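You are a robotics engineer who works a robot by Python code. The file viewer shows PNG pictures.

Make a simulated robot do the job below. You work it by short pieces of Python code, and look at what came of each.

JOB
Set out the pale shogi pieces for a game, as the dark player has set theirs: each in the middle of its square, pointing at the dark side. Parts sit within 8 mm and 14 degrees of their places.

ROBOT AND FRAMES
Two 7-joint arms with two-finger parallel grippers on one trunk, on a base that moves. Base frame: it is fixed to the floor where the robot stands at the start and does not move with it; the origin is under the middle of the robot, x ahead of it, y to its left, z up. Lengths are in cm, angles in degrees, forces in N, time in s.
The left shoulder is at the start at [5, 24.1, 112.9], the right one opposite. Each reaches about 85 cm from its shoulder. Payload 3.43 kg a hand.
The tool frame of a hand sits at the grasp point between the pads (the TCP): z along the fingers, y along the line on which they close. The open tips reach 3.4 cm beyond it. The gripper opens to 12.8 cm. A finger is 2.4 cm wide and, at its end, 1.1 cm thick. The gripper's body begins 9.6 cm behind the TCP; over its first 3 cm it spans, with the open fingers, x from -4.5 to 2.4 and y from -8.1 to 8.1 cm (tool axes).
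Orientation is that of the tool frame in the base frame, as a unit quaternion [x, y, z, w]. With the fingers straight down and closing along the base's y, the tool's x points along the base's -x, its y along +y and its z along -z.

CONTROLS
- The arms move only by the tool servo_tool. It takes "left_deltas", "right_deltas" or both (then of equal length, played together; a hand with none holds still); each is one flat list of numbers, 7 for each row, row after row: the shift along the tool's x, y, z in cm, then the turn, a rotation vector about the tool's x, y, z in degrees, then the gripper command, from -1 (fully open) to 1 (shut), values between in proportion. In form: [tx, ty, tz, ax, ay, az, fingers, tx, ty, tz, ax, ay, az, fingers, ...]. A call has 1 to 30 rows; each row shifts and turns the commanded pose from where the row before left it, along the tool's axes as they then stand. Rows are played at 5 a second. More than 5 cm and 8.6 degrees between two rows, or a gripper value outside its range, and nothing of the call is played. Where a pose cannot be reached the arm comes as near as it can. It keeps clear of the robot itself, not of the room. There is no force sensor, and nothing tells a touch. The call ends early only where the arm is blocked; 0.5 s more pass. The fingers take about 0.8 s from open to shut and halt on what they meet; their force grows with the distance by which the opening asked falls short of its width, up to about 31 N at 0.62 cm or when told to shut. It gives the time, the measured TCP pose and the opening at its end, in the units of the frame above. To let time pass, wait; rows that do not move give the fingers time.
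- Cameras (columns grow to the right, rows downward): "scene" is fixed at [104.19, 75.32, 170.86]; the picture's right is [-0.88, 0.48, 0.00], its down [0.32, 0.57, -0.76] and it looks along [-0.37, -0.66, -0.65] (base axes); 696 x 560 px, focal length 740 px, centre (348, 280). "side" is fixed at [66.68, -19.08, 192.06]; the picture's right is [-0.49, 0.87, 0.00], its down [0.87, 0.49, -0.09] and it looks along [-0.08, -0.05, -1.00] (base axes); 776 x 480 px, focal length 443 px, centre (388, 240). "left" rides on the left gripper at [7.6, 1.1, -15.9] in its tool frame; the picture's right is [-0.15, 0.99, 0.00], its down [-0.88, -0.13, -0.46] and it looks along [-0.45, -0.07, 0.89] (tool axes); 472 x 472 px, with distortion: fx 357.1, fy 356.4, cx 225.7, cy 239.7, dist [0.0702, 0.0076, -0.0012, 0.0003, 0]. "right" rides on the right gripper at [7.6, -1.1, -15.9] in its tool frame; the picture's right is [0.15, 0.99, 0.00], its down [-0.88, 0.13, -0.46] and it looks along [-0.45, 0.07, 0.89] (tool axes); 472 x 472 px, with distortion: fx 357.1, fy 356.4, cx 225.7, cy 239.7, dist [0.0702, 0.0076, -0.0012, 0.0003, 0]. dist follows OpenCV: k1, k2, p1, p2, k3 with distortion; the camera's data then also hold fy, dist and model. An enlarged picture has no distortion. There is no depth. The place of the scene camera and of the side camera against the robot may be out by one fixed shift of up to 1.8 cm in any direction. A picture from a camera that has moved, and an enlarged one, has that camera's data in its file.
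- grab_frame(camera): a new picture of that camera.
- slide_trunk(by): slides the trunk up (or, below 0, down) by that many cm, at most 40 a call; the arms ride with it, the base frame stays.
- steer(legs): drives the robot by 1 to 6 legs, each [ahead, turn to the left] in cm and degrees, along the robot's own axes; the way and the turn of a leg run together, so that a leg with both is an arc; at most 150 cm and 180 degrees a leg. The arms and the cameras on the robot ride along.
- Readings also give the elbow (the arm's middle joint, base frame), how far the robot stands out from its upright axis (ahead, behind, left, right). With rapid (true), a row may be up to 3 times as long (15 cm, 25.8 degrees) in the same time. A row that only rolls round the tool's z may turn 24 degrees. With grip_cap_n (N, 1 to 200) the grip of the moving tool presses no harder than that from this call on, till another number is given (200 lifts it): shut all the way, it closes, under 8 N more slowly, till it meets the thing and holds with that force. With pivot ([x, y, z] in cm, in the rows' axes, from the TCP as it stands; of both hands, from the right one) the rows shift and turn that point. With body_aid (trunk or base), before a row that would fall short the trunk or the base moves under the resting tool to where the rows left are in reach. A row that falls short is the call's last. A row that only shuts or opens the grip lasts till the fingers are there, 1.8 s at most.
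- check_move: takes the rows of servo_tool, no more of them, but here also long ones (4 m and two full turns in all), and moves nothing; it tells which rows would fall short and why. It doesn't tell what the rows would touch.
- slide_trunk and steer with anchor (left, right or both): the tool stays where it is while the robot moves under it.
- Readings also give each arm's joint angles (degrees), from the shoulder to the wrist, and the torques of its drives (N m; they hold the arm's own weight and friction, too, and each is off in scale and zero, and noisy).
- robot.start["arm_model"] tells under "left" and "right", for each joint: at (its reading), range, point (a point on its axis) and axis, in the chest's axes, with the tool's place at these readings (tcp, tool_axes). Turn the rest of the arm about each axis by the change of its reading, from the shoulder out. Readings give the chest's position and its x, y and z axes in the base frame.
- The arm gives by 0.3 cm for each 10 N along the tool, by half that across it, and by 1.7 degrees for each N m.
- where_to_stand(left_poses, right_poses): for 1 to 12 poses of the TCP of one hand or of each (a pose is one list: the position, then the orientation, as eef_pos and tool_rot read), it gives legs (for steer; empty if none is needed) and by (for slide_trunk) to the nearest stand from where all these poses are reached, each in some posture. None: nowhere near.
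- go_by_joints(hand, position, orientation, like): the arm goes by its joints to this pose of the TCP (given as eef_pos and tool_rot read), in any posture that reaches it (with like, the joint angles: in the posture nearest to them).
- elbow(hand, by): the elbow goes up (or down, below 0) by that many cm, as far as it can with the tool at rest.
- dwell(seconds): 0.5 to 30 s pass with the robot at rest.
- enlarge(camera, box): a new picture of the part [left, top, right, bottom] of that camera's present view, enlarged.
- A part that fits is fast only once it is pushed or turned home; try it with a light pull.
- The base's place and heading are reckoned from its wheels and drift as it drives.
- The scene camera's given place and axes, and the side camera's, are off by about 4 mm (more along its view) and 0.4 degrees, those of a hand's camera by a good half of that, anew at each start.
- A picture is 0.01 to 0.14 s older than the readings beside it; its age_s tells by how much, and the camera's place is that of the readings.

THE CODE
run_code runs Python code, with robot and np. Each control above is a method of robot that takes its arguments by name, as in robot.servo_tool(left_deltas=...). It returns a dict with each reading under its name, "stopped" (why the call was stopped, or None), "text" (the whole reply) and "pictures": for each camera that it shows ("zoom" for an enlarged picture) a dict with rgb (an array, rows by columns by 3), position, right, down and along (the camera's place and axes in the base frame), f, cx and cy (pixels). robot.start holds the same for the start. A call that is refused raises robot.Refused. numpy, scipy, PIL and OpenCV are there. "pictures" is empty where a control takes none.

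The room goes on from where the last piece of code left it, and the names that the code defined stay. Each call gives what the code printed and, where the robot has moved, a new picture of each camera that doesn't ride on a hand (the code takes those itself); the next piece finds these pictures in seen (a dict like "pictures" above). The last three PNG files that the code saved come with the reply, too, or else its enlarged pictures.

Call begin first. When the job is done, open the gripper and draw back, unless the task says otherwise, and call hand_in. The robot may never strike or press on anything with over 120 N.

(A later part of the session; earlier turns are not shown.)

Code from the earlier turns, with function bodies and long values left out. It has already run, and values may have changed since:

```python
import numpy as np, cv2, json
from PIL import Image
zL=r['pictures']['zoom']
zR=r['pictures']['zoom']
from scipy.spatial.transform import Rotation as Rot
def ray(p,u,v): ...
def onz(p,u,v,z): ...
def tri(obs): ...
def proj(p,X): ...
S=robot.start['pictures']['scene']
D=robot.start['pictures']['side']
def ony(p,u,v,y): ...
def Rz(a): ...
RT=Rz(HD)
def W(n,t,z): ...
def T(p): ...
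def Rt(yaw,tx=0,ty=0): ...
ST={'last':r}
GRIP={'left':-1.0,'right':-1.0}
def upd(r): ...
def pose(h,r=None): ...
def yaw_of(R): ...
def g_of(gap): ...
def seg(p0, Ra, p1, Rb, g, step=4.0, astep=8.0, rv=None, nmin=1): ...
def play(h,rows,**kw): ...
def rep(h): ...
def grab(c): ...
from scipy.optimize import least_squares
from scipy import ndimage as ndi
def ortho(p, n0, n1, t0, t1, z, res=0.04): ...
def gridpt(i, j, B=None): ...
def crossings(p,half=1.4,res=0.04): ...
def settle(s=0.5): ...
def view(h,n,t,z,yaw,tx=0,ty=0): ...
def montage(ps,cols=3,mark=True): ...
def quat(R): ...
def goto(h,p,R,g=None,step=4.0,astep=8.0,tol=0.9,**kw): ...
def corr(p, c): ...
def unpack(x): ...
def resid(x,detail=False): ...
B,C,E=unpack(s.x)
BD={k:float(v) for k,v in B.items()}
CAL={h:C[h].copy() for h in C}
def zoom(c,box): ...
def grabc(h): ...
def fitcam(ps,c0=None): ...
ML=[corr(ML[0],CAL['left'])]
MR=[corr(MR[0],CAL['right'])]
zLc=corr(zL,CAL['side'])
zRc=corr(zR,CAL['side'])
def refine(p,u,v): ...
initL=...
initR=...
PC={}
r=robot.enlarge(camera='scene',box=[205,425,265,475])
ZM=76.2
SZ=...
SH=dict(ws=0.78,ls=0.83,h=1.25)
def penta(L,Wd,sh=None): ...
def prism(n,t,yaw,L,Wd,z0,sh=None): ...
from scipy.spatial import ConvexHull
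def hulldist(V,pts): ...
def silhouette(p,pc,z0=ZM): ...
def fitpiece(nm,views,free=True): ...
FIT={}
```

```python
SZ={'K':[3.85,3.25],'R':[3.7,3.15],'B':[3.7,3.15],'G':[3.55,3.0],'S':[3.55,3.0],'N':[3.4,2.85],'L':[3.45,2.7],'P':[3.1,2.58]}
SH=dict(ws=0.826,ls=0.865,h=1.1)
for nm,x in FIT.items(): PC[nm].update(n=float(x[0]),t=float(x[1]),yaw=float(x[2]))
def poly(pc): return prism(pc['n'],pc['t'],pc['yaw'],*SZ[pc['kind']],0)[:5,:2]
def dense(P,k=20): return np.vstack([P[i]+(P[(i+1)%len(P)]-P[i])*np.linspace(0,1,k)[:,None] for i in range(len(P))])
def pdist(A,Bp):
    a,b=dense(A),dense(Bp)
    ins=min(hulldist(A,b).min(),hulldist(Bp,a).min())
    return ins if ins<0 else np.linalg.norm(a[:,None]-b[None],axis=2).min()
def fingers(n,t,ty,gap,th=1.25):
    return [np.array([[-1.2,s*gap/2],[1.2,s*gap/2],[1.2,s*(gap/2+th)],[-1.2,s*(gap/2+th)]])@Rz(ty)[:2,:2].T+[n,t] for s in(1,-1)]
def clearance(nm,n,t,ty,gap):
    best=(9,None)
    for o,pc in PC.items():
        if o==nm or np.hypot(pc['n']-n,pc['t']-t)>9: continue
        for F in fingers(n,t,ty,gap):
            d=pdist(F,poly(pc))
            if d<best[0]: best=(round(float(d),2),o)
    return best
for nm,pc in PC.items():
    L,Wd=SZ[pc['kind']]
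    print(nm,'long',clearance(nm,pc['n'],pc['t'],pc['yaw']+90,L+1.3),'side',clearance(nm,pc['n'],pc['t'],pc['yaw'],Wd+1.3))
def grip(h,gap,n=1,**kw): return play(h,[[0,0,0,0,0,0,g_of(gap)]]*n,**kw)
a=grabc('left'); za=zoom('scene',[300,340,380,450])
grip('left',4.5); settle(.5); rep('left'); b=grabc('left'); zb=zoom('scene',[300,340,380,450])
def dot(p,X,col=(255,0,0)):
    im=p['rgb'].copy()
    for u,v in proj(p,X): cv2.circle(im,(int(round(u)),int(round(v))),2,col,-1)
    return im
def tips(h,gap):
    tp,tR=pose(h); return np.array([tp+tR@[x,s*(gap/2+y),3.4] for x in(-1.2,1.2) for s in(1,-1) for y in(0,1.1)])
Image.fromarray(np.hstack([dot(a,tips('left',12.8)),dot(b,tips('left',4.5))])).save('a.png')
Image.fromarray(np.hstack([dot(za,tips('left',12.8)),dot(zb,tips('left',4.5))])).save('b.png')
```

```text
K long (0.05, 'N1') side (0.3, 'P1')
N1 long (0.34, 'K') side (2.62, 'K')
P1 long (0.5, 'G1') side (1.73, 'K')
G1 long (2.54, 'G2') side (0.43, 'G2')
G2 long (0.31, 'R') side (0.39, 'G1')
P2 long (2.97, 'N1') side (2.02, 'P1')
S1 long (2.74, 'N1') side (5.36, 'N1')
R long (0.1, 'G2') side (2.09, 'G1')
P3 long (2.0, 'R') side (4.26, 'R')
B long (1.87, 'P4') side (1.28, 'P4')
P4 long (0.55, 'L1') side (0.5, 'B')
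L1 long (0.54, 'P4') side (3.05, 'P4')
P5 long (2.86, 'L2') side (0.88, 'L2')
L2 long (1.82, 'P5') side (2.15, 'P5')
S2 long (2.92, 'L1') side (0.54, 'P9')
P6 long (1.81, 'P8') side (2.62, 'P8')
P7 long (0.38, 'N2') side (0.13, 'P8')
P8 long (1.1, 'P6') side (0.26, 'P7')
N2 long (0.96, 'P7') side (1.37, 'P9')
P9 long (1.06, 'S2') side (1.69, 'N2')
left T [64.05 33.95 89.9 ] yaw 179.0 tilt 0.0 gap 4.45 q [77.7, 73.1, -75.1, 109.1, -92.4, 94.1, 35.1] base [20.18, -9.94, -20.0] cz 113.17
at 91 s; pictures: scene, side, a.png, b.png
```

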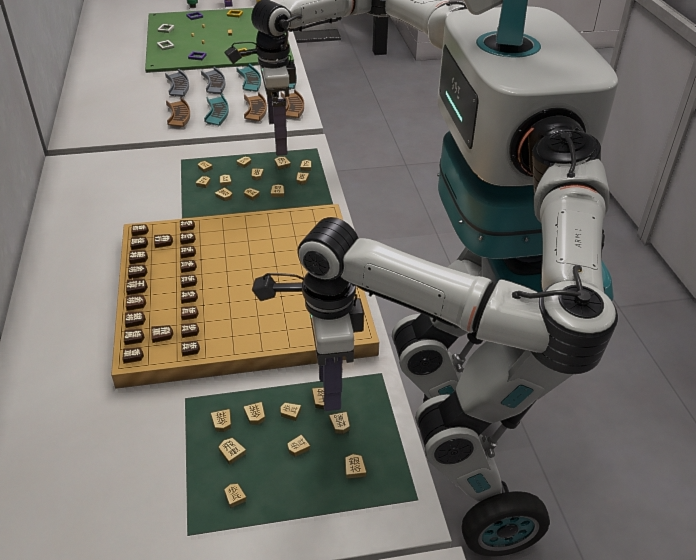

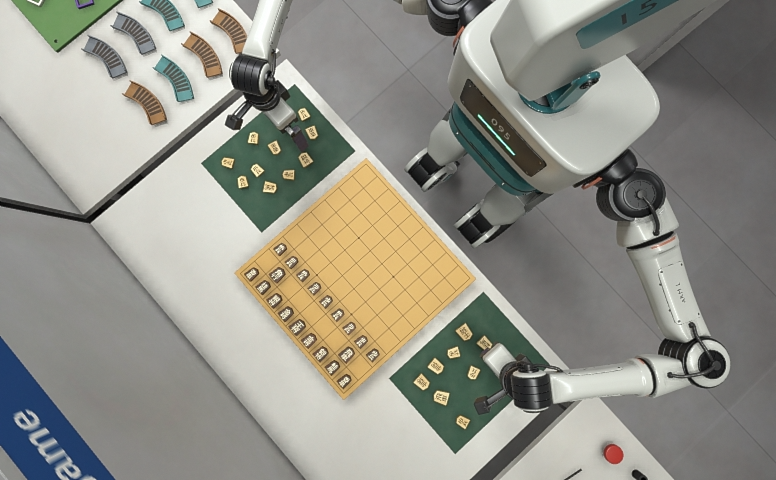

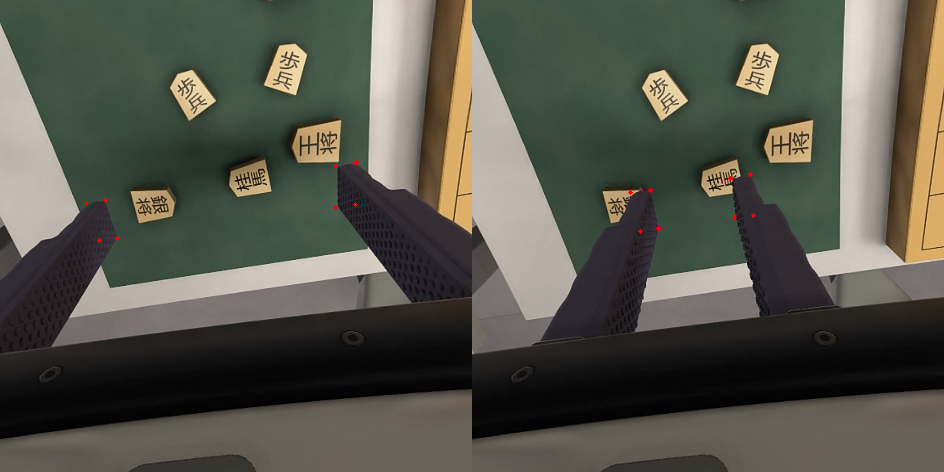

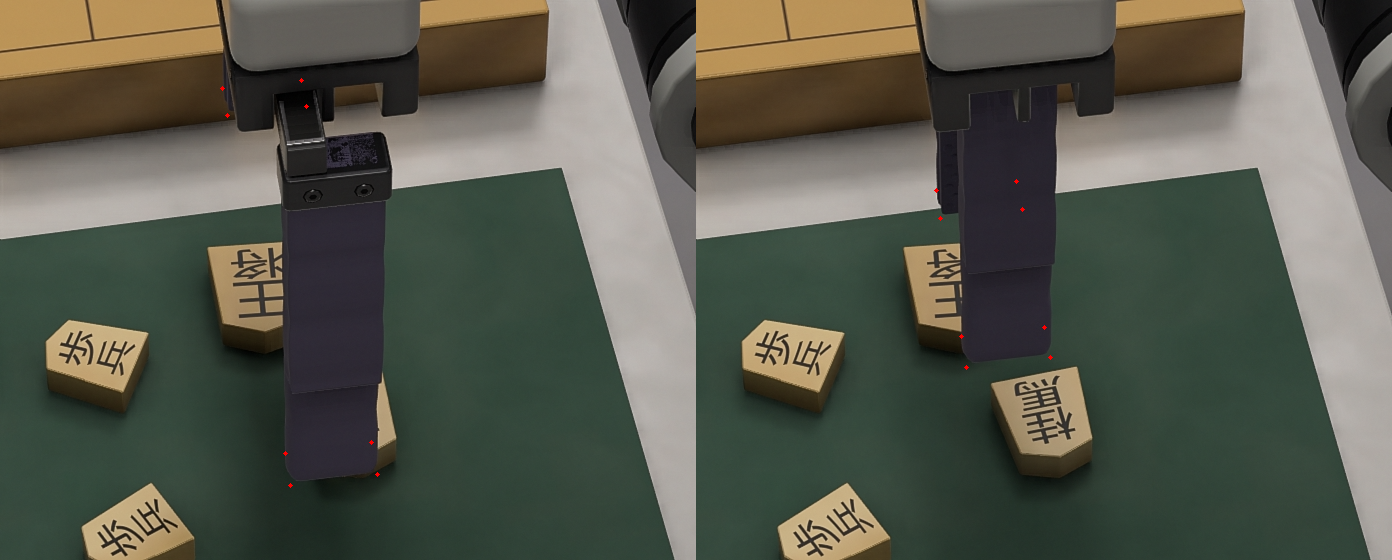

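```python
def uyaw(h):
    y=yaw_of(pose(h)[1]); q7=ST['last'][h+'_joint angles'][6]
    est=(q7+125)*(1 if h=='left' else -1)
    return y+360*round((est-y)/360)
def mv(h,n,t,z,yaw,g=None,step=4.0,nmin=1,tol=0.9,**kw):
    p0,Ra=pose(h); g=GRIP[h] if g is None else g
    y0=uyaw(h); dy=yaw-y0; Rb=Rt(yaw); p=W(n,t,z)
    if abs(dy)<20: rows=seg(p0,Ra,p,Rb,g,step,8.0,nmin=nmin)
    else:
        rows=seg(p0,Ra,p,Rb,g,step,8.0,rv=np.array([0,0,dy]),nmin=nmin)
        Re=Rz(dy)@Ra
        rows+=seg(p,Re,p,Rb,g)
    r=play(h,rows,**kw)
    p1,R1=pose(h); e=np.linalg.norm(p1-p); ea=np.degrees(Rot.from_matrix(R1@Rb.T).magnitude())
    if e>tol or ea>3:
        print(r['text']); raise RuntimeError('fell short %.2f cm %.1f deg'%(e,ea))
    return r
def boxaround(p,X,r):
    u,v=proj(p,X)[0]; H,Wd=p['rgb'].shape[:2]
    u=np.clip(u,r,Wd-r);v=np.clip(v,r,H-r); return [u-r,v-r,u+r,v+r]
def fitpose(p,pc,z0=ZM):
    pts=silhouette2(p,pc,z0)
    if pts is None: return None
    def f(x): return hulldist(proj(p,prism(x[0],x[1],x[2],*SZ[pc['kind']],z0)@RT.T),pts)-x[3]
    s=least_squares(f,[pc['n'],pc['t'],pc['yaw'],0],loss='soft_l1',f_scale=1.0)
    return s.x,float(np.std(f(s.x)))
def silhouette2(p,pc,z0=ZM):
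    V=proj(p,prism(pc['n'],pc['t'],pc['yaw'],*SZ[pc['kind']],z0)@RT.T)
    im=cv2.GaussianBlur(p['rgb'].astype(np.float32),(0,0),0.8)
    m0=(im[...,0]>im[...,1]*1.0)&(im[...,0]>im[...,2]*1.2)
    m0=ndi.binary_fill_holes(ndi.binary_closing(m0,iterations=2)); m0=ndi.binary_opening(m0,iterations=3)
    lab,nl=ndi.label(m0); c=V.mean(0); l=lab[int(c[1]),int(c[0])]
    if l==0: return None
    mk=lab==l
    if not 0.8<mk.sum()/ConvexHull(V).volume<1.25: print('area',mk.sum()/ConvexHull(V).volume); return None
    cs,_=cv2.findContours(mk.astype(np.uint8),cv2.RETR_EXTERNAL,cv2.CHAIN_APPROX_NONE)
    return max(cs,key=len)[::3,0,:].astype(float)
def draw(p,pc,z0=ZM,im=None,col=(255,0,0)):
    im=p['rgb'].copy() if im is None else im
    V=proj(p,prism(pc['n'],pc['t'],pc['yaw'],*SZ[pc['kind']],z0)@RT.T)
    cv2.polylines(im,[np.round(V[:5]*8).astype(np.int32)],True,col,1,cv2.LINE_AA,3)
    return im
ZH=84.5;ZG=ZM+3.4+0.25;ZT=89.0
JOB={}
LOG=[]
def hover(nm,mode,off,h=None):
    # off: tool yaw minus piece yaw (= tool yaw at the board)
    pc=PC[nm]; h=h or pc['h']; L,Wd=SZ[pc['kind']]
    w=L if mode=='long' else Wd
    ty=pc['yaw']+off
    JOB.clear(); JOB.update(nm=nm,h=h,mode=mode,off=off,w=w)
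    p0=T(pose(h)[0])
    if p0[2]<ZT-1: mv(h,p0[0],p0[1],ZT,uyaw(h))
    mv(h,pc['n'],pc['t'],ZT,ty,g=g_of(w+2.6))
    mv(h,pc['n'],pc['t'],ZH,ty); settle(.6)
    p=grabc(h); z=zoom(h,boxaround(p,W(pc['n'],pc['t'],77),70))
    res=fitpose(z,pc)
    if res is None:
        Image.fromarray(draw(z,pc)).save('a.png'); raise RuntimeError('no fit')
    x,e=res; d=x[:3]-[pc['n'],pc['t'],pc['yaw']]
    print(nm,'fit',x,'change',d,'rms %.2f'%e)
    pc.update(n=float(x[0]),t=float(x[1]),yaw=float(x[2]))
    LOG.append(draw(z,pc))
    if np.hypot(*d[:2])>0.6 or abs(d[2])>6 or e>2.5:
        Image.fromarray(LOG[-1]).save('a.png'); raise RuntimeError('odd fit')
    c=clearance(nm,pc['n'],pc['t'],pc['yaw']+off,w+1.3); print('  clearance',c)
    if c[0]<0.35: raise RuntimeError('tight')
    return p
p=hover('N1','side',0); rep('left')
Image.fromarray(np.hstack([p['rgb'],LOG[-1]])).save('a.png')
```

```text
N1 fit [62.13 32.13 94.52 -1.9 ] change [ 0.05 -0.01  0.13] rms 0.83
  clearance (2.61, 'K')
left T [62.16 32.24 84.39] yaw 94.5 tilt 0.2 gap 5.42 q [71.0, 74.1, -77.4, 114.0, -97.2, 86.7, -45.0] base [20.18, -9.94, -20.0] cz 112.83
at 95 s; pictures: scene, side, a.png
```

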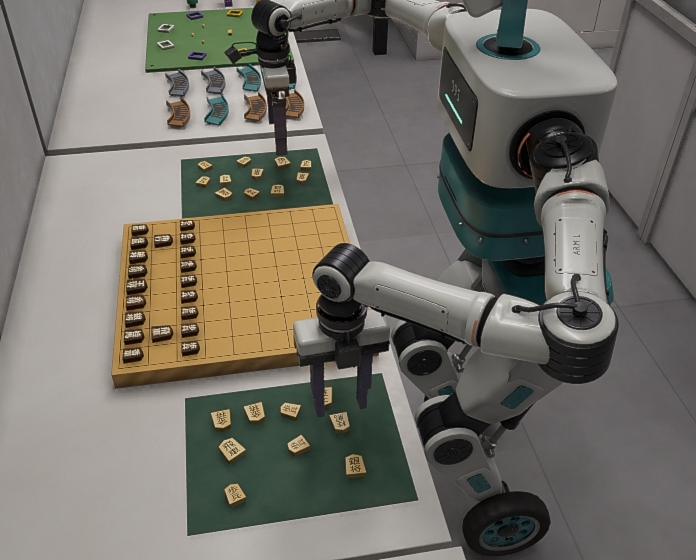

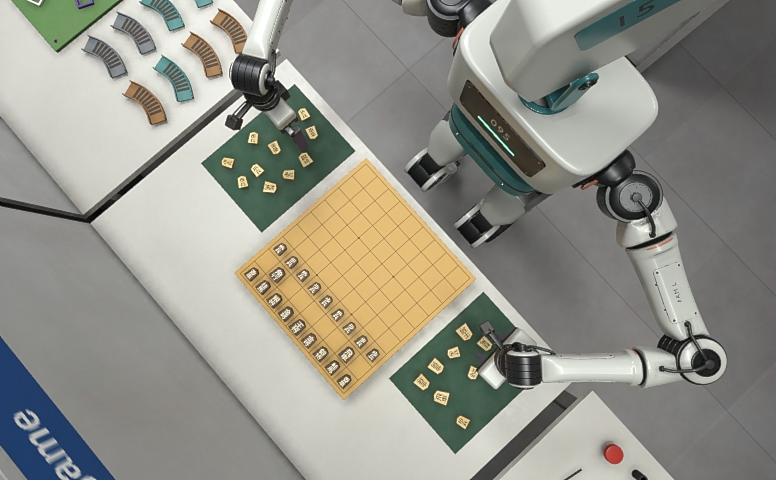

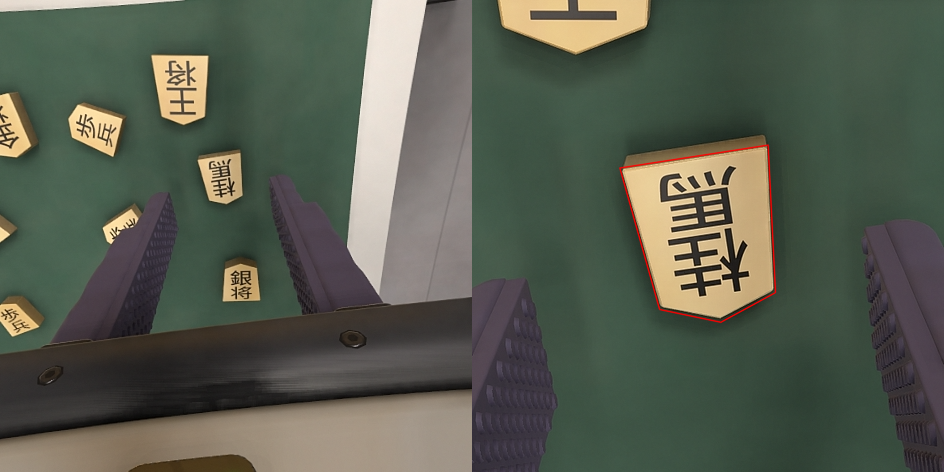

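```python
def grasp(cap=12):
    h=JOB['h'];pc=PC[JOB['nm']];w=JOB['w'];ty=pc['yaw']+JOB['off']
    mv(h,pc['n'],pc['t'],ZG+1.5,ty,g=g_of(w+1.3),step=1.5); settle(.5)
    mv(h,pc['n'],pc['t'],ZG,ty,step=0.6)
    p=T(pose(h)[0]); e=p-[pc['n'],pc['t'],ZG]
    if np.hypot(*e[:2])>0.3 or abs(e[2])>0.2:
        print('  off',e); mv(h,pc['n'],pc['t'],ZG,ty); p=T(pose(h)[0]); e=p-[pc['n'],pc['t'],ZG]
    play(h,[[0,0,0,0,0,0,1.0]],grip_cap_n=cap)
    p=T(pose(h)[0]); gap=ST['last'][h+'_finger_gap']
    JOB['dz']=p[2]-ZM
    print('  down err',e,'gap',gap,'want',w,'dz %.2f'%JOB['dz'])
    if abs(gap-w)>0.5: raise RuntimeError('gap')
    p0,Ra=pose(h)
    play(h,seg(p0,Ra,p0+[0,0,1.5],Ra,1.0,0.8)+seg(p0+[0,0,1.5],Ra,np.r_[p0[:2],ZT],Ra,1.0,3))
    gap=ST['last'][h+'_finger_gap']; print('  lifted, gap',gap)
    if abs(gap-w)>0.5: raise RuntimeError('gap')
def inhand():
    h=JOB['h']; tp,tR=pose(h); p=grabc(h)
    X=tp+tR@[0,0,3.0]; z=zoom(h,boxaround(p,X,70)); c=T(tp+tR@[0,0,JOB['dz']])
    pc=dict(kind=PC[JOB['nm']]['kind'],n=c[0],t=c[1],yaw=yaw_of(tR)-JOB['off'])
    return draw(z,pc,c[2])
grasp(); settle(.5); rep('left')
im=inhand(); zb=zoom('scene',[300,340,380,450])
Image.fromarray(im).save('a.png');Image.fromarray(zb['rgb']).save('b.png')
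```

```text
down err [-0.13  0.1  -0.02] gap 2.61 want 2.85 dz 3.61
  lifted, gap 2.61
left T [62.15 32.3  89.14] yaw 94.5 tilt 0.4 gap 2.61 q [74.5, 74.1, -72.6, 114.6, -92.7, 94.2, -44.9] base [20.18, -9.94, -20.0] cz 112.83
at 101 s; pictures: scene, side, a.png, b.png
```

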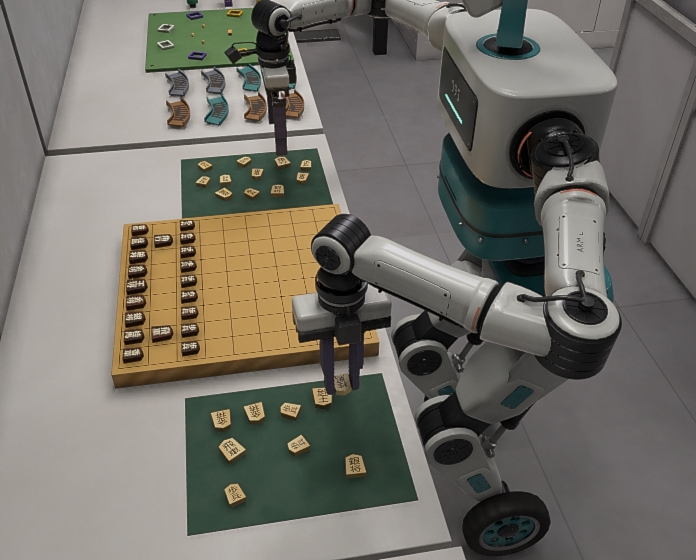

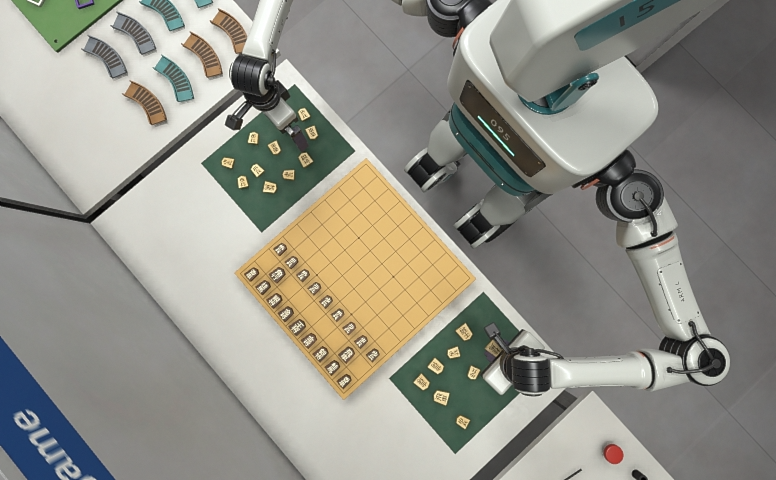

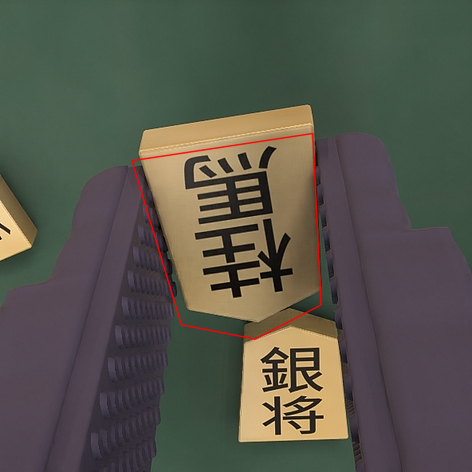

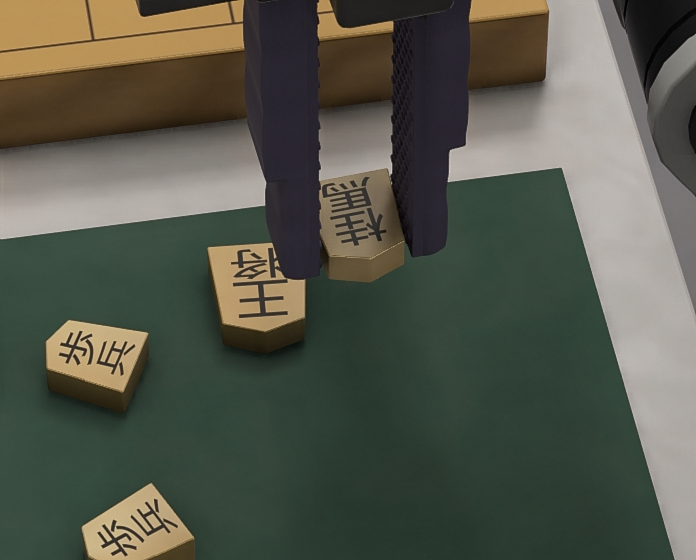

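```python
PLACED={}
def place(i,j,dn=0.0,dt=0.0,dyaw=0.0,drop=0.04):
    h=JOB['h'];w=JOB['w'];nm=JOB['nm']; c=gridpt(i+.5,j+.5); ty=JOB['off']+BD['yaw']+dyaw
    n,t=c[0]+dn,c[1]+dt; zp=BD['z']+JOB['dz']+drop
    mv(h,n,t,ZT,ty,step=3.5)
    gap=ST['last'][h+'_finger_gap']
    if abs(gap-w)>0.5: raise RuntimeError('gap %.2f'%gap)
    mv(h,n,t,zp+1.6,ty,step=1.5); settle(.5)
    mv(h,n,t,zp,ty,step=0.5)
    e=T(pose(h)[0])-[n,t,zp]
    if np.hypot(*e[:2])>0.3 or e[2]>0.2:
        print('  off',e); mv(h,n,t,zp,ty); e=T(pose(h)[0])-[n,t,zp]
    print('  place err',e,'yaw %.1f'%(uyaw(h)-ty))
    grip(h,gap+1.0); 
    g2=ST['last'][h+'_finger_gap']
    if g2<gap+0.7: settle(.5); g2=ST['last'][h+'_finger_gap']
    if g2<gap+0.7: raise RuntimeError('not open')
    p0,Ra=pose(h); g=GRIP[h]
    play(h,seg(p0,Ra,p0+[0,0,1.6],Ra,g,0.8)+seg(p0+[0,0,1.6],Ra,np.r_[p0[:2],ZT],Ra,g,3))
    pc=PC.pop(nm); pc.update(n=c[0],t=c[1],yaw=BD['yaw']); PLACED[(i,j)]=pc
    settle(.5); p=grabc(h); z=zoom(h,boxaround(p,W(c[0],c[1],80),70))
    LOG.append(draw(z,pc,BD['z']))
place(0,7,dn=0.15); rep('left')
Image.fromarray(LOG[-1]).save('a.png')
```

```text
place err [ 0.06 -0.11 -0.01] yaw -0.2
left T [56.86 10.38 88.89] yaw -0.0 tilt 0.3 gap 3.58 q [78.9, 41.9, -78.4, 126.6, -94.1, 98.0, -95.6] base [20.18, -9.94, -20.0] cz 112.64
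at 109 s; pictures: scene, side, a.png
```

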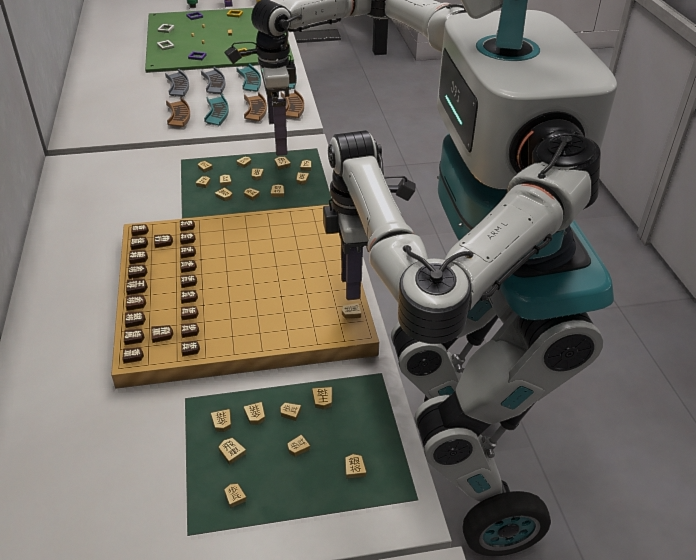

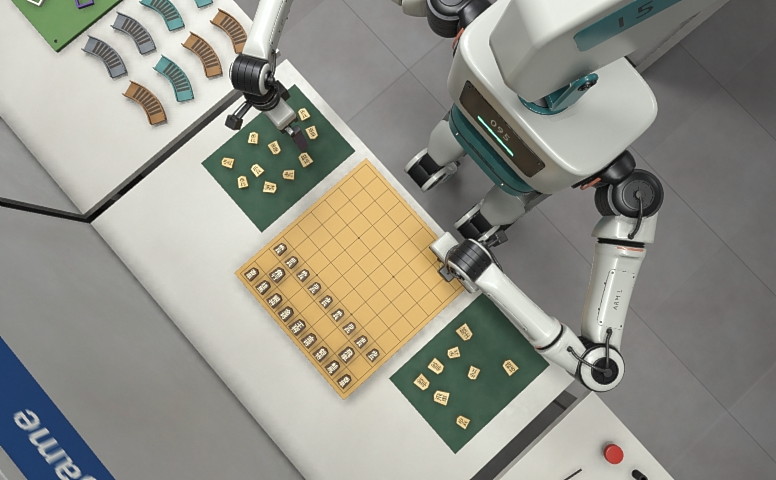

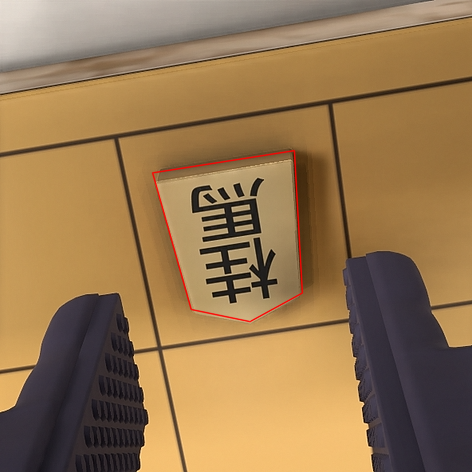

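```python
LOG.clear()
hover('K','long',90); grasp(); settle(.5); rep('left'); LOG.append(inhand())
def show(cols=3):
    ims=list(LOG)
    while len(ims)%cols: ims.append(np.zeros_like(ims[0]))
    Image.fromarray(np.vstack([np.hstack(ims[i:i+cols]) for i in range(0,len(ims),cols)])).save('a.png'); LOG.clear()
show(2)
```

```text
K fit [64.12 26.51 85.66 -2.44] change [ 0.03 -0.06  0.24] rms 0.65
  clearance (2.58, 'P1')
  down err [ 0.12 -0.    0.13] gap 3.6 want 3.85 dz 3.78
  lifted, gap 3.6
left T [64.13 26.4  88.83] yaw 175.7 tilt 0.3 gap 3.6 q [75.2, 63.3, -72.5, 112.8, -94.4, 96.6, 44.8] base [20.18, -9.94, -20.0] cz 112.77
at 121 s; pictures: scene, side, a.png
```

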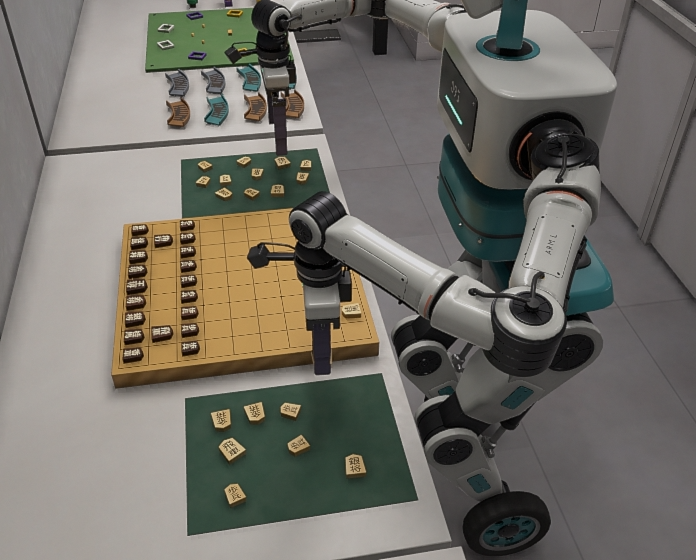

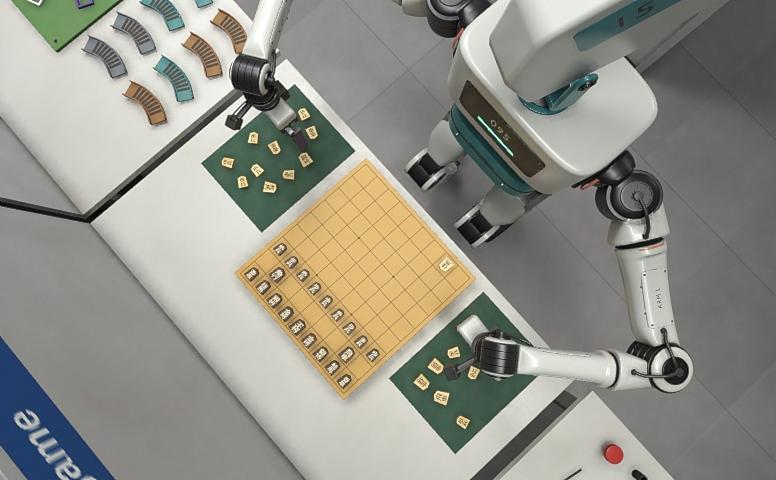

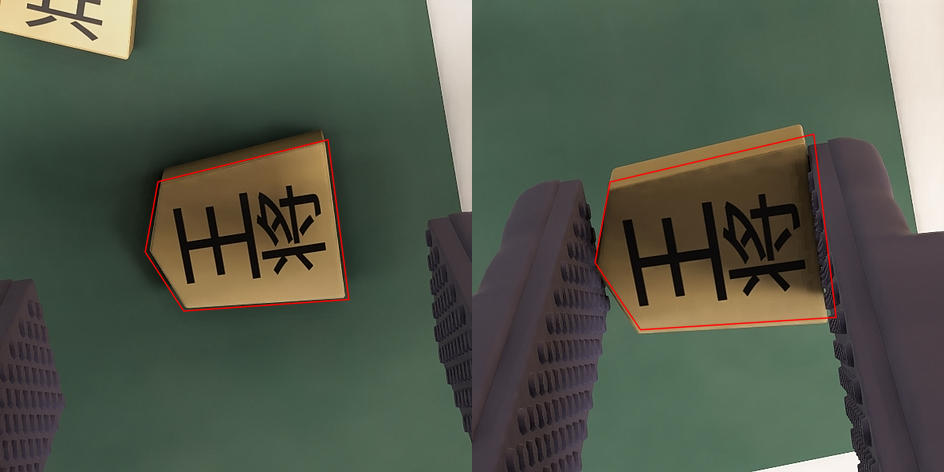

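```python
place(0,4)
def do(nm,i,j,mode='long',off=None,**kw):
    h=PC[nm]['h']
    if off is None: off=90 if h=='left' else -90
    hover(nm,mode,off); grasp(); place(i,j,**kw); rep(h)
do('S1',0,6)
do('G1',0,5)
show()
```

```text
place err [-0.06  0.19 -0.22] yaw -0.1
S1 fit [ 61.37  40.19 -92.45  -1.64] change [ 0.08 -0.1  -0.01] rms 0.44
  clearance (9, None)
  down err [ 0.14 -0.03  0.11] gap 3.37 want 3.55 dz 3.75
  lifted, gap 3.37
  place err [ 0.01 -0.06 -0.07] yaw 0.3
left T [56.65  5.78 89.  ] yaw 90.4 tilt 0.4 gap 4.35 q [79.1, 32.4, -79.1, 123.0, -95.2, 98.7, 0.6] base [20.18, -9.94, -20.0] cz 112.9
G1 fit [75.17 28.09 99.45 -2.07] change [-0.04  0.05  0.  ] rms 0.46
  clearance (2.56, 'G2')
  down err [-0.01  0.15  0.04] gap 3.37 want 3.55 dz 3.69
  lifted, gap 3.37
  place err [ 0.03  0.06 -0.05] yaw 0.1
left T [56.63  1.34 89.07] yaw 90.3 tilt 0.2 gap 4.37 q [80.2, 23.2, -80.4, 117.4, -95.2, 99.4, 4.1] base [20.18, -9.94, -20.0] cz 112.62
at 165 s; pictures: scene, side, a.png
```

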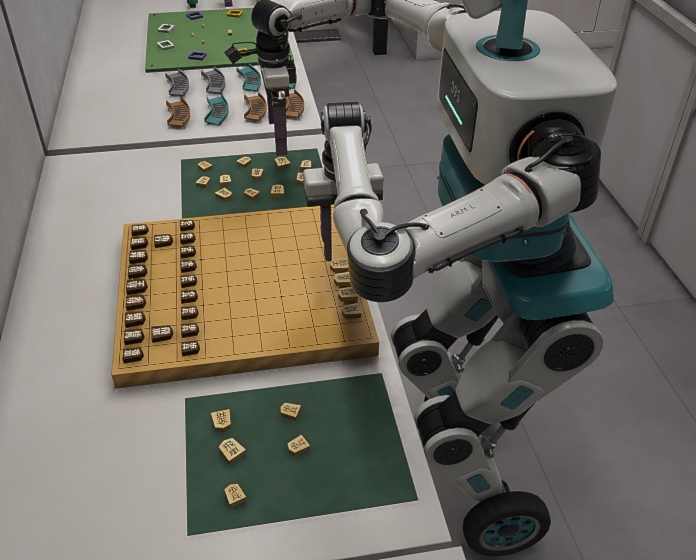

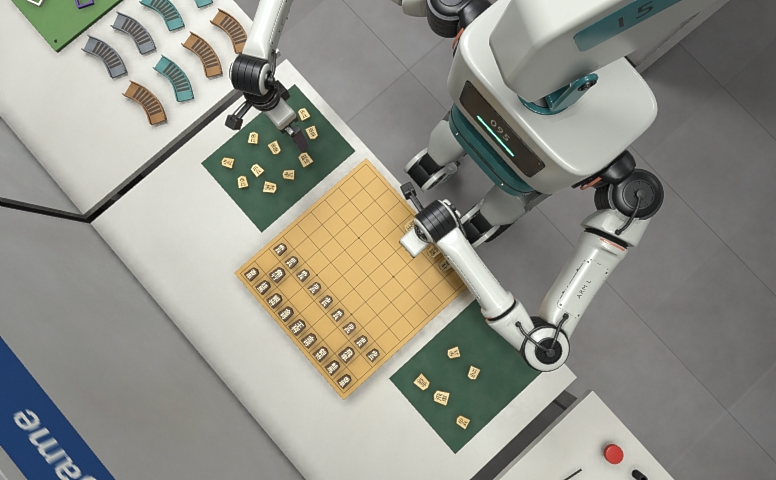

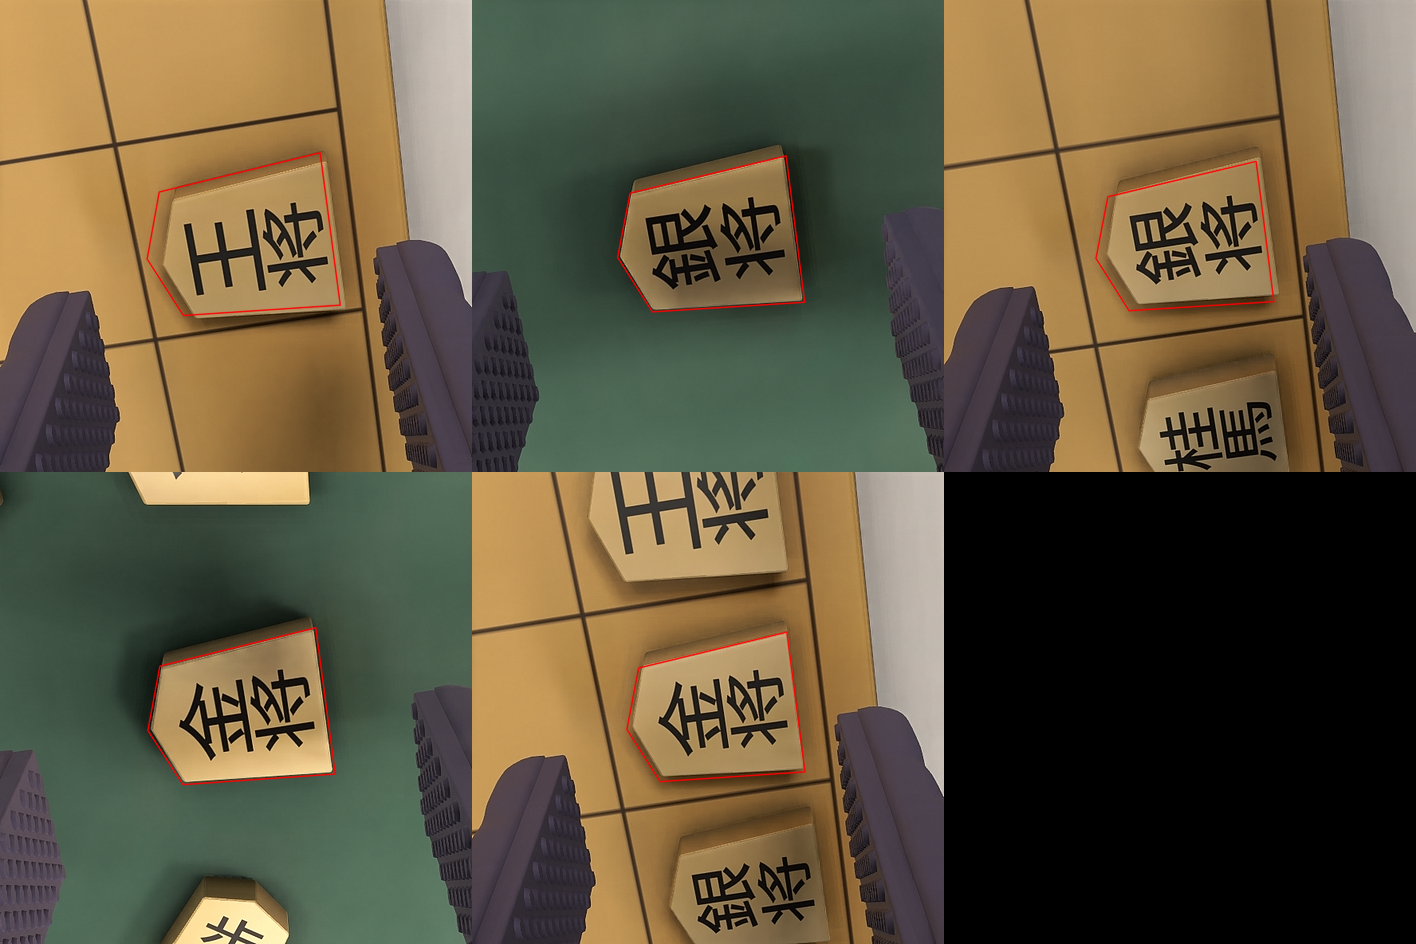

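```python
do('P1',2,6,dn=0.08)
do('P2',2,7,dn=0.08)
do('P3',2,8,dn=0.08)
mv('left',68,36,94,90)
show()
```

```text
P1 fit [ 69.7   28.37 -26.07  -2.12] change [-0.04  0.12 -0.15] rms 0.44
  clearance (2.94, 'P2')
  down err [ 0.09  0.03 -0.07] gap 2.92 want 3.1 dz 3.62
  lifted, gap 2.92
  place err [0.02 0.   0.05] yaw 0.4
left T [66.15  5.76 89.05] yaw 90.6 tilt 0.5 gap 3.94 q [81.3, 28.4, -78.9, 101.6, -95.7, 98.5, -16.5] base [20.18, -9.94, -20.0] cz 112.48
P2 fit [69.32 35.39 24.34 -2.09] change [-0.02 -0.01 -0.1 ] rms 0.48
  clearance (9, None)
  down err [ 0.08 -0.09 -0.03] gap 2.94 want 3.1 dz 3.60
  lifted, gap 2.94
  place err [-0.03 -0.11  0.01] yaw -0.3
left T [66.12 10.27 89.16] yaw 90.0 tilt 0.4 gap 3.91 q [81.0, 36.1, -78.6, 105.5, -95.1, 98.0, -20.8] base [20.18, -9.94, -20.0] cz 112.53
P3 fit [ 79.35  42.32 -71.84  -2.21] change [-0.06  0.06 -0.38] rms 0.51
  clearance (2.07, 'R')
  down err [-0.13  0.23  0.03] gap 2.93 want 3.1 dz 3.68
  lifted, gap 2.93
  off [ 0.24 -0.2   0.05]
  place err [-0.12  0.09  0.03] yaw -0.1
left T [65.84 15.01 88.93] yaw 90.2 tilt 0.1 gap 3.93 q [80.0, 44.2, -77.4, 109.0, -95.0, 97.4, -25.3] base [20.18, -9.94, -20.0] cz 112.36
at 217 s; pictures: scene, side, a.png
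```

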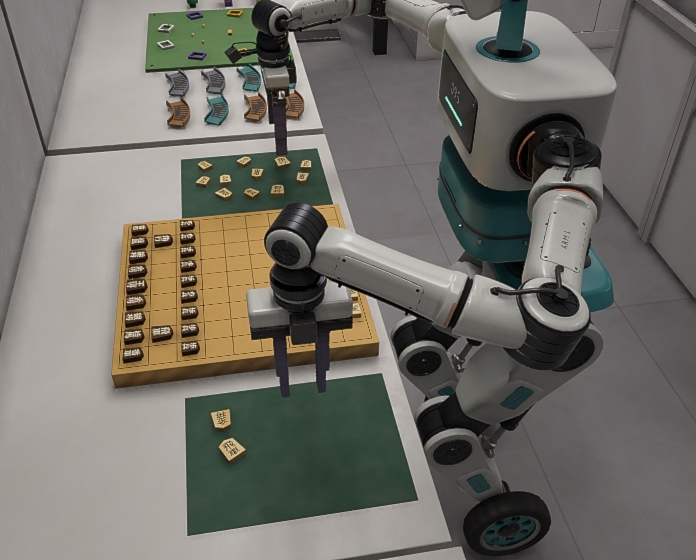

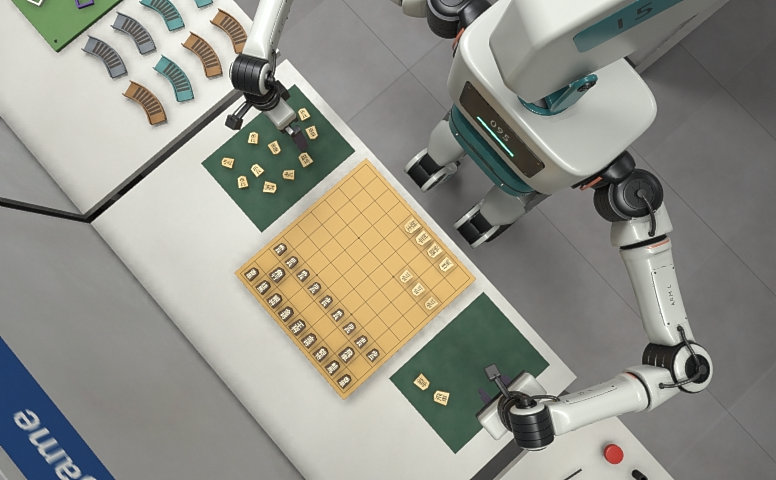

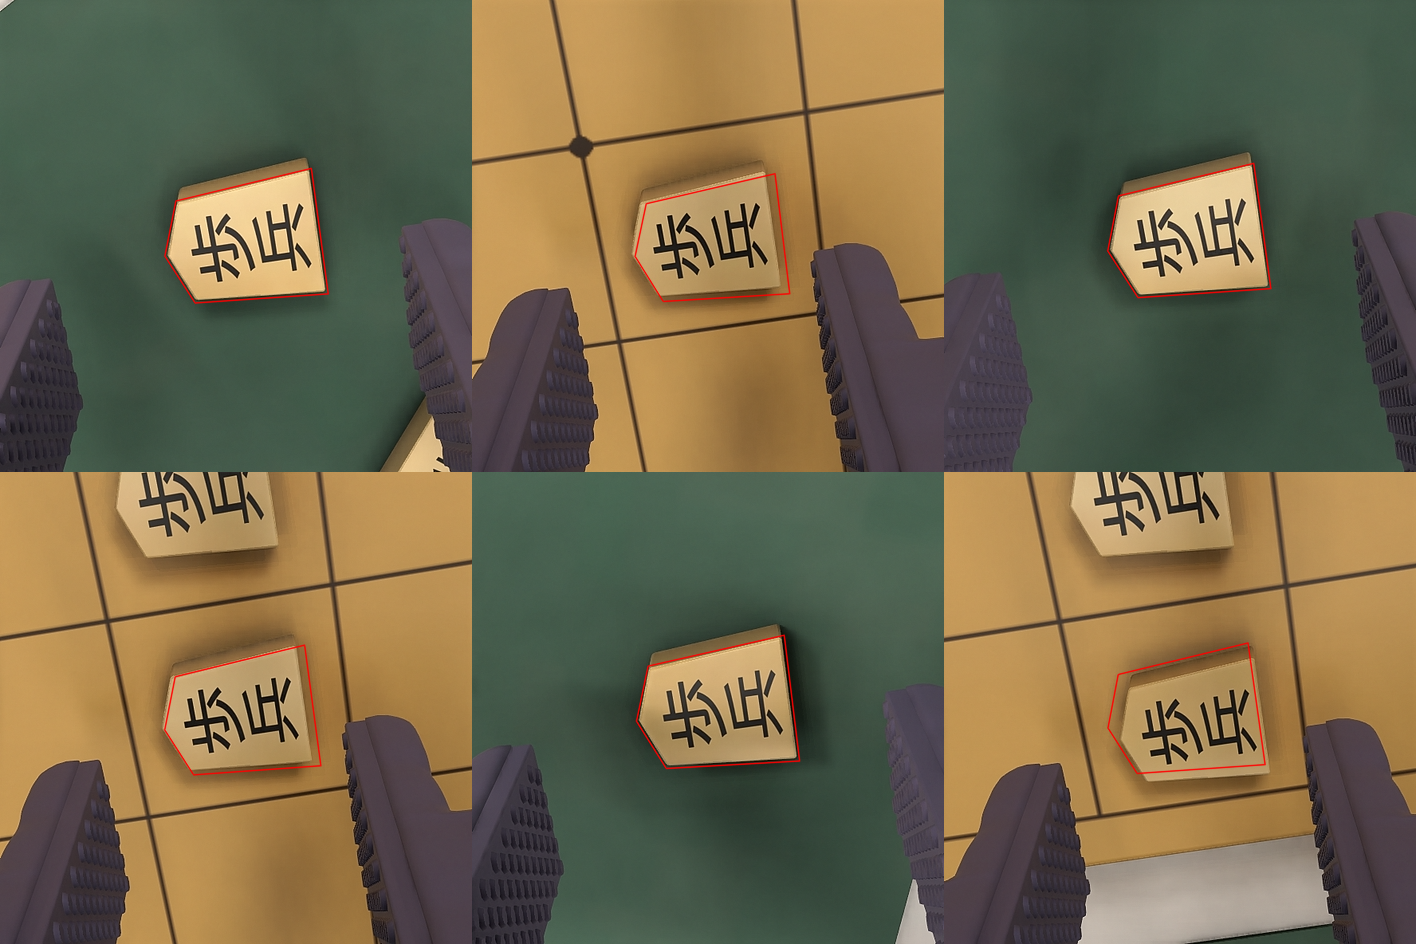

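```python
hover('N2','side',-180); grasp(); settle(.5); LOG.append(inhand()); place(0,1,dn=0.12); rep('right')
do('S2',0,2,dn=0.05)
do('L2',0,0,dn=0.05)
show(4)
```

```text
N2 fit [ 76.87 -35.13 127.46  -1.78] change [ 0.01 -0.03 -0.21] rms 0.93
  clearance (1.38, 'P9')
  down err [-0.08  0.04  0.09] gap 2.64 want 2.85 dz 3.74
  lifted, gap 2.64
  place err [ 0.15  0.17 -0.09] yaw 0.1
right T [ 56.93 -16.21  89.14] yaw -179.9 tilt 0.4 gap 3.6 q [79.2, 38.8, -78.2, 124.8, -94.4, 98.9, 83.7] base [20.18, -9.94, -20.0] cz 112.54
S2 fit [ 64.97 -34.9  -98.61  -1.3 ] change [-0.08  0.   -0.01] rms 0.47
  clearance (2.84, 'L1')
  down err [-0.02  0.13 -0.1 ] gap 3.36 want 3.55 dz 3.55
  lifted, gap 3.36
  place err [ 0.03 -0.07  0.04] yaw 0.0
right T [ 56.67 -11.6   88.95] yaw -89.8 tilt 0.3 gap 4.39 q [79.1, 29.8, -80.1, 120.5, -95.7, 98.5, -1.6] base [20.18, -9.94, -20.0] cz 113.3
L2 fit [ 69.06 -42.26  77.23  -3.58] change [-0.06  0.13 -0.07] rms 0.71
  clearance (1.96, 'P5')
  down err [-0.01  0.01 -0.05] gap 3.21 want 3.45 dz 3.68
  lifted, gap 3.21
  place err [ 0.04 -0.02 -0.13] yaw -0.1
right T [ 56.49 -20.35  89.11] yaw -90.0 tilt 0.1 gap 4.22 q [79.9, 47.8, -78.5, 127.9, -93.1, 97.1, -11.8] base [20.18, -9.94, -20.0] cz 112.49
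at 270 s; pictures: scene, side, a.png
```

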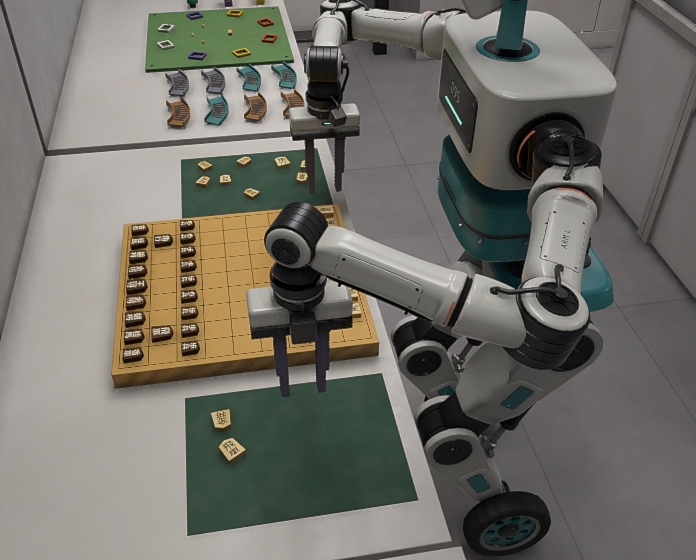

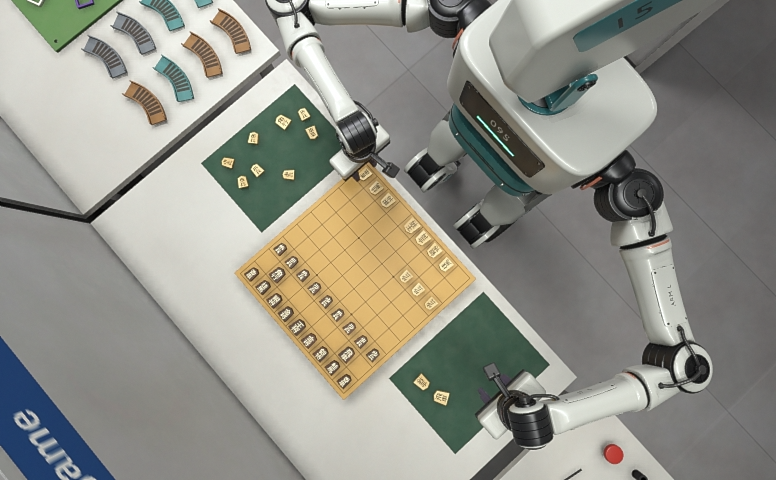

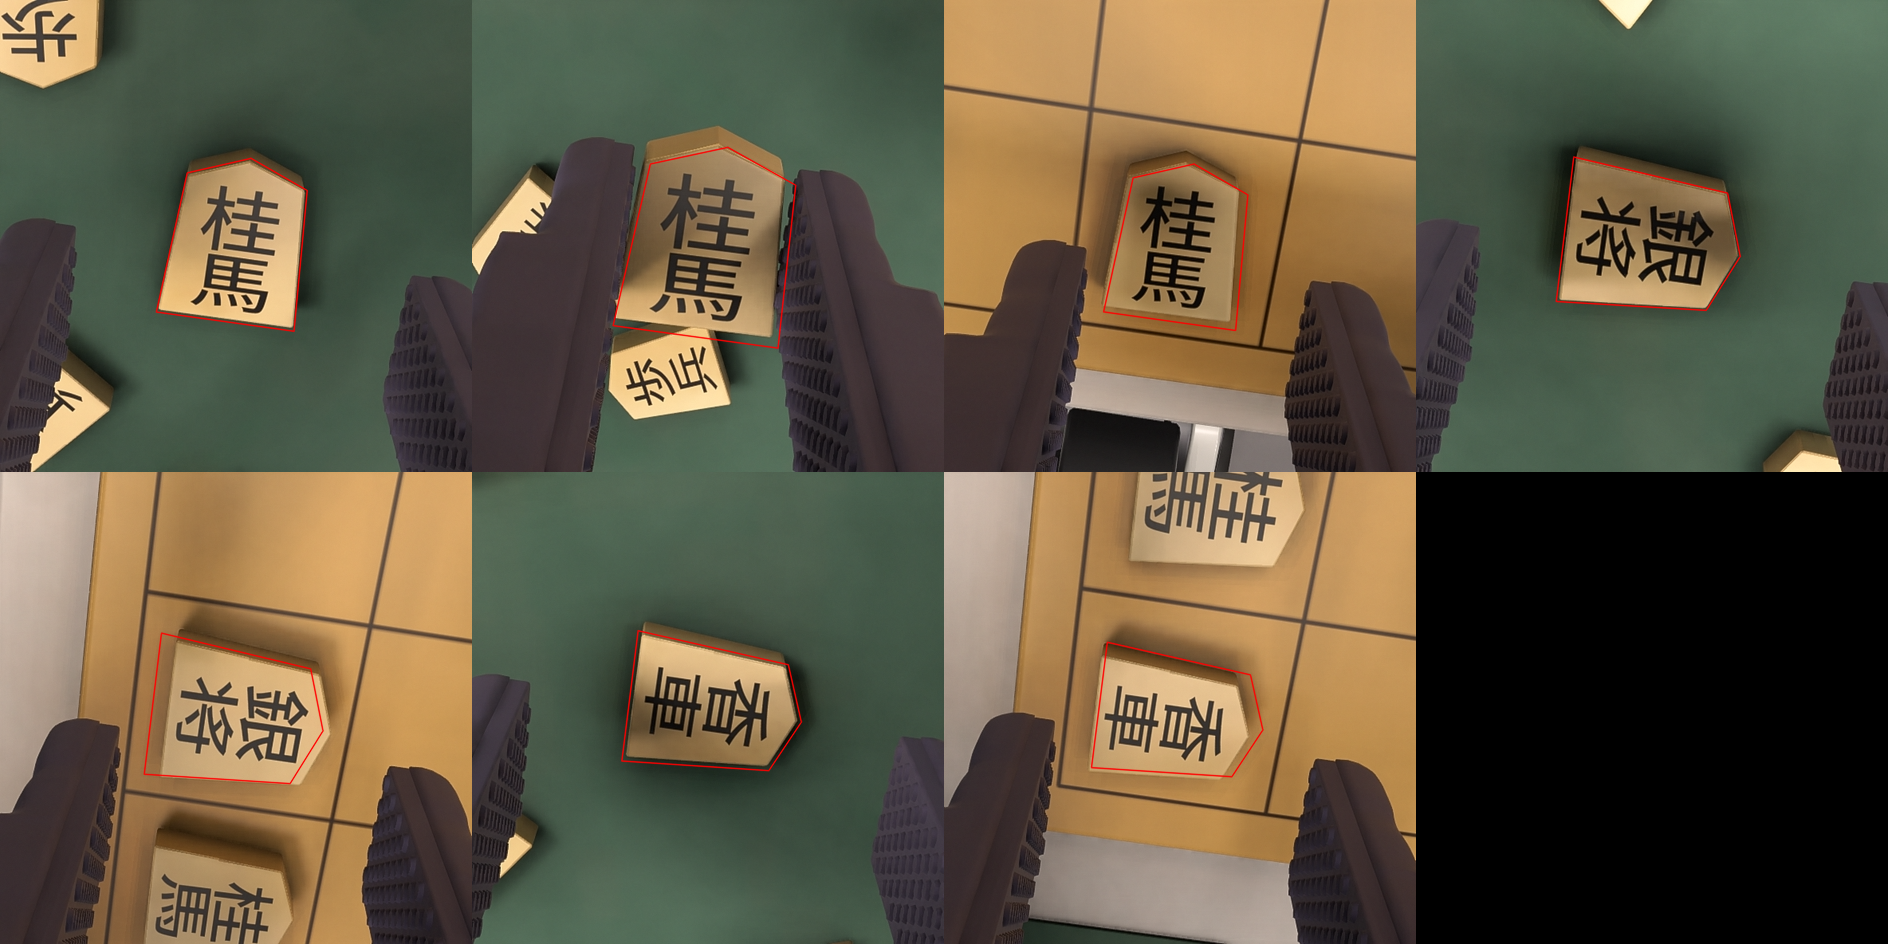

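```python
SZ['L']=[3.35,2.62]
do('P9',2,5,dn=0.03)
do('P5',2,4,dn=0.03)
do('P7',2,3,dn=0.03)
do('P6',2,2,dn=0.03)
do('P8',2,1,dn=0.03)
show(4)
```

```text
P9 fit [ 71.02 -34.6  -44.36  -2.34] change [-0.09  0.    0.11] rms 0.53
  clearance (3.03, 'P7')
  down err [ 0.07 -0.05 -0.08] gap 2.92 want 3.1 dz 3.56
  lifted, gap 2.92
  place err [0.15 0.08 0.04] yaw -0.1
right T [66.08  1.63 88.94] yaw -89.6 tilt 0.1 gap 3.91 q [84.0, 2.8, -83.5, 81.9, -96.9, 95.2, -12.9] base [20.18, -9.94, -20.0] cz 113.03
P5 fit [  71.37  -48.18 -138.76   -2.08] change [-0.13  0.23  0.3 ] rms 0.53
  clearance (3.53, 'P7')
  off [ 0.3  -0.06  0.1 ]
  down err [-0.04  0.03 -0.05] gap 2.91 want 3.1 dz 3.58
  lifted, gap 2.91
  place err [0.12 0.04 0.13] yaw 0.2
right T [65.96 -2.81 88.96] yaw -89.6 tilt 0.1 gap 3.93 q [83.9, 10.7, -82.6, 89.5, -96.0, 96.2, -13.3] base [20.18, -9.94, -20.0] cz 112.38
P7 fit [ 76.36 -41.2  -87.97  -1.71] change [-0.13 -0.05 -0.07] rms 0.58
  clearance (2.75, 'P8')
  down err [-0.03 -0.12  0.08] gap 2.93 want 3.1 dz 3.72
  lifted, gap 2.93
  place err [0.15 0.09 0.  ] yaw 0.2
right T [65.91 -7.33 89.01] yaw -90.2 tilt 0.5 gap 3.96 q [82.1, 18.1, -81.1, 95.3, -97.1, 97.5, -14.5] base [20.18, -9.94, -20.0] cz 112.99
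P6 fit [ 80.82 -47.99 -55.21  -2.  ] change [-0.14 -0.17  0.43] rms 0.59
  clearance (2.04, 'P8')
  down err [-0.04 -0.02  0.14] gap 2.94 want 3.1 dz 3.79
  lifted, gap 2.93
  place err [ 0.08  0.01 -0.13] yaw 0.3
right T [ 65.99 -11.69  89.  ] yaw -89.6 tilt 0.1 gap 3.92 q [83.1, 26.4, -81.4, 100.6, -95.1, 96.4, -17.9] base [20.18, -9.94, -20.0] cz 112.53
P8 fit [  81.29  -41.19 -118.35   -2.18] change [-0.02  0.02  0.29] rms 0.50
  clearance (9, None)
  down err [-0.07  0.1   0.06] gap 2.94 want 3.1 dz 3.71
  lifted, gap 2.94
  place err [0.07 0.02 0.01] yaw 0.1
right T [ 66.1  -16.12  88.99] yaw -89.7 tilt 0.3 gap 3.9 q [82.0, 33.7, -79.8, 104.0, -95.2, 96.9, -21.9] base [20.18, -9.94, -20.0] cz 112.5
at 363 s; pictures: scene, side, a.png
```

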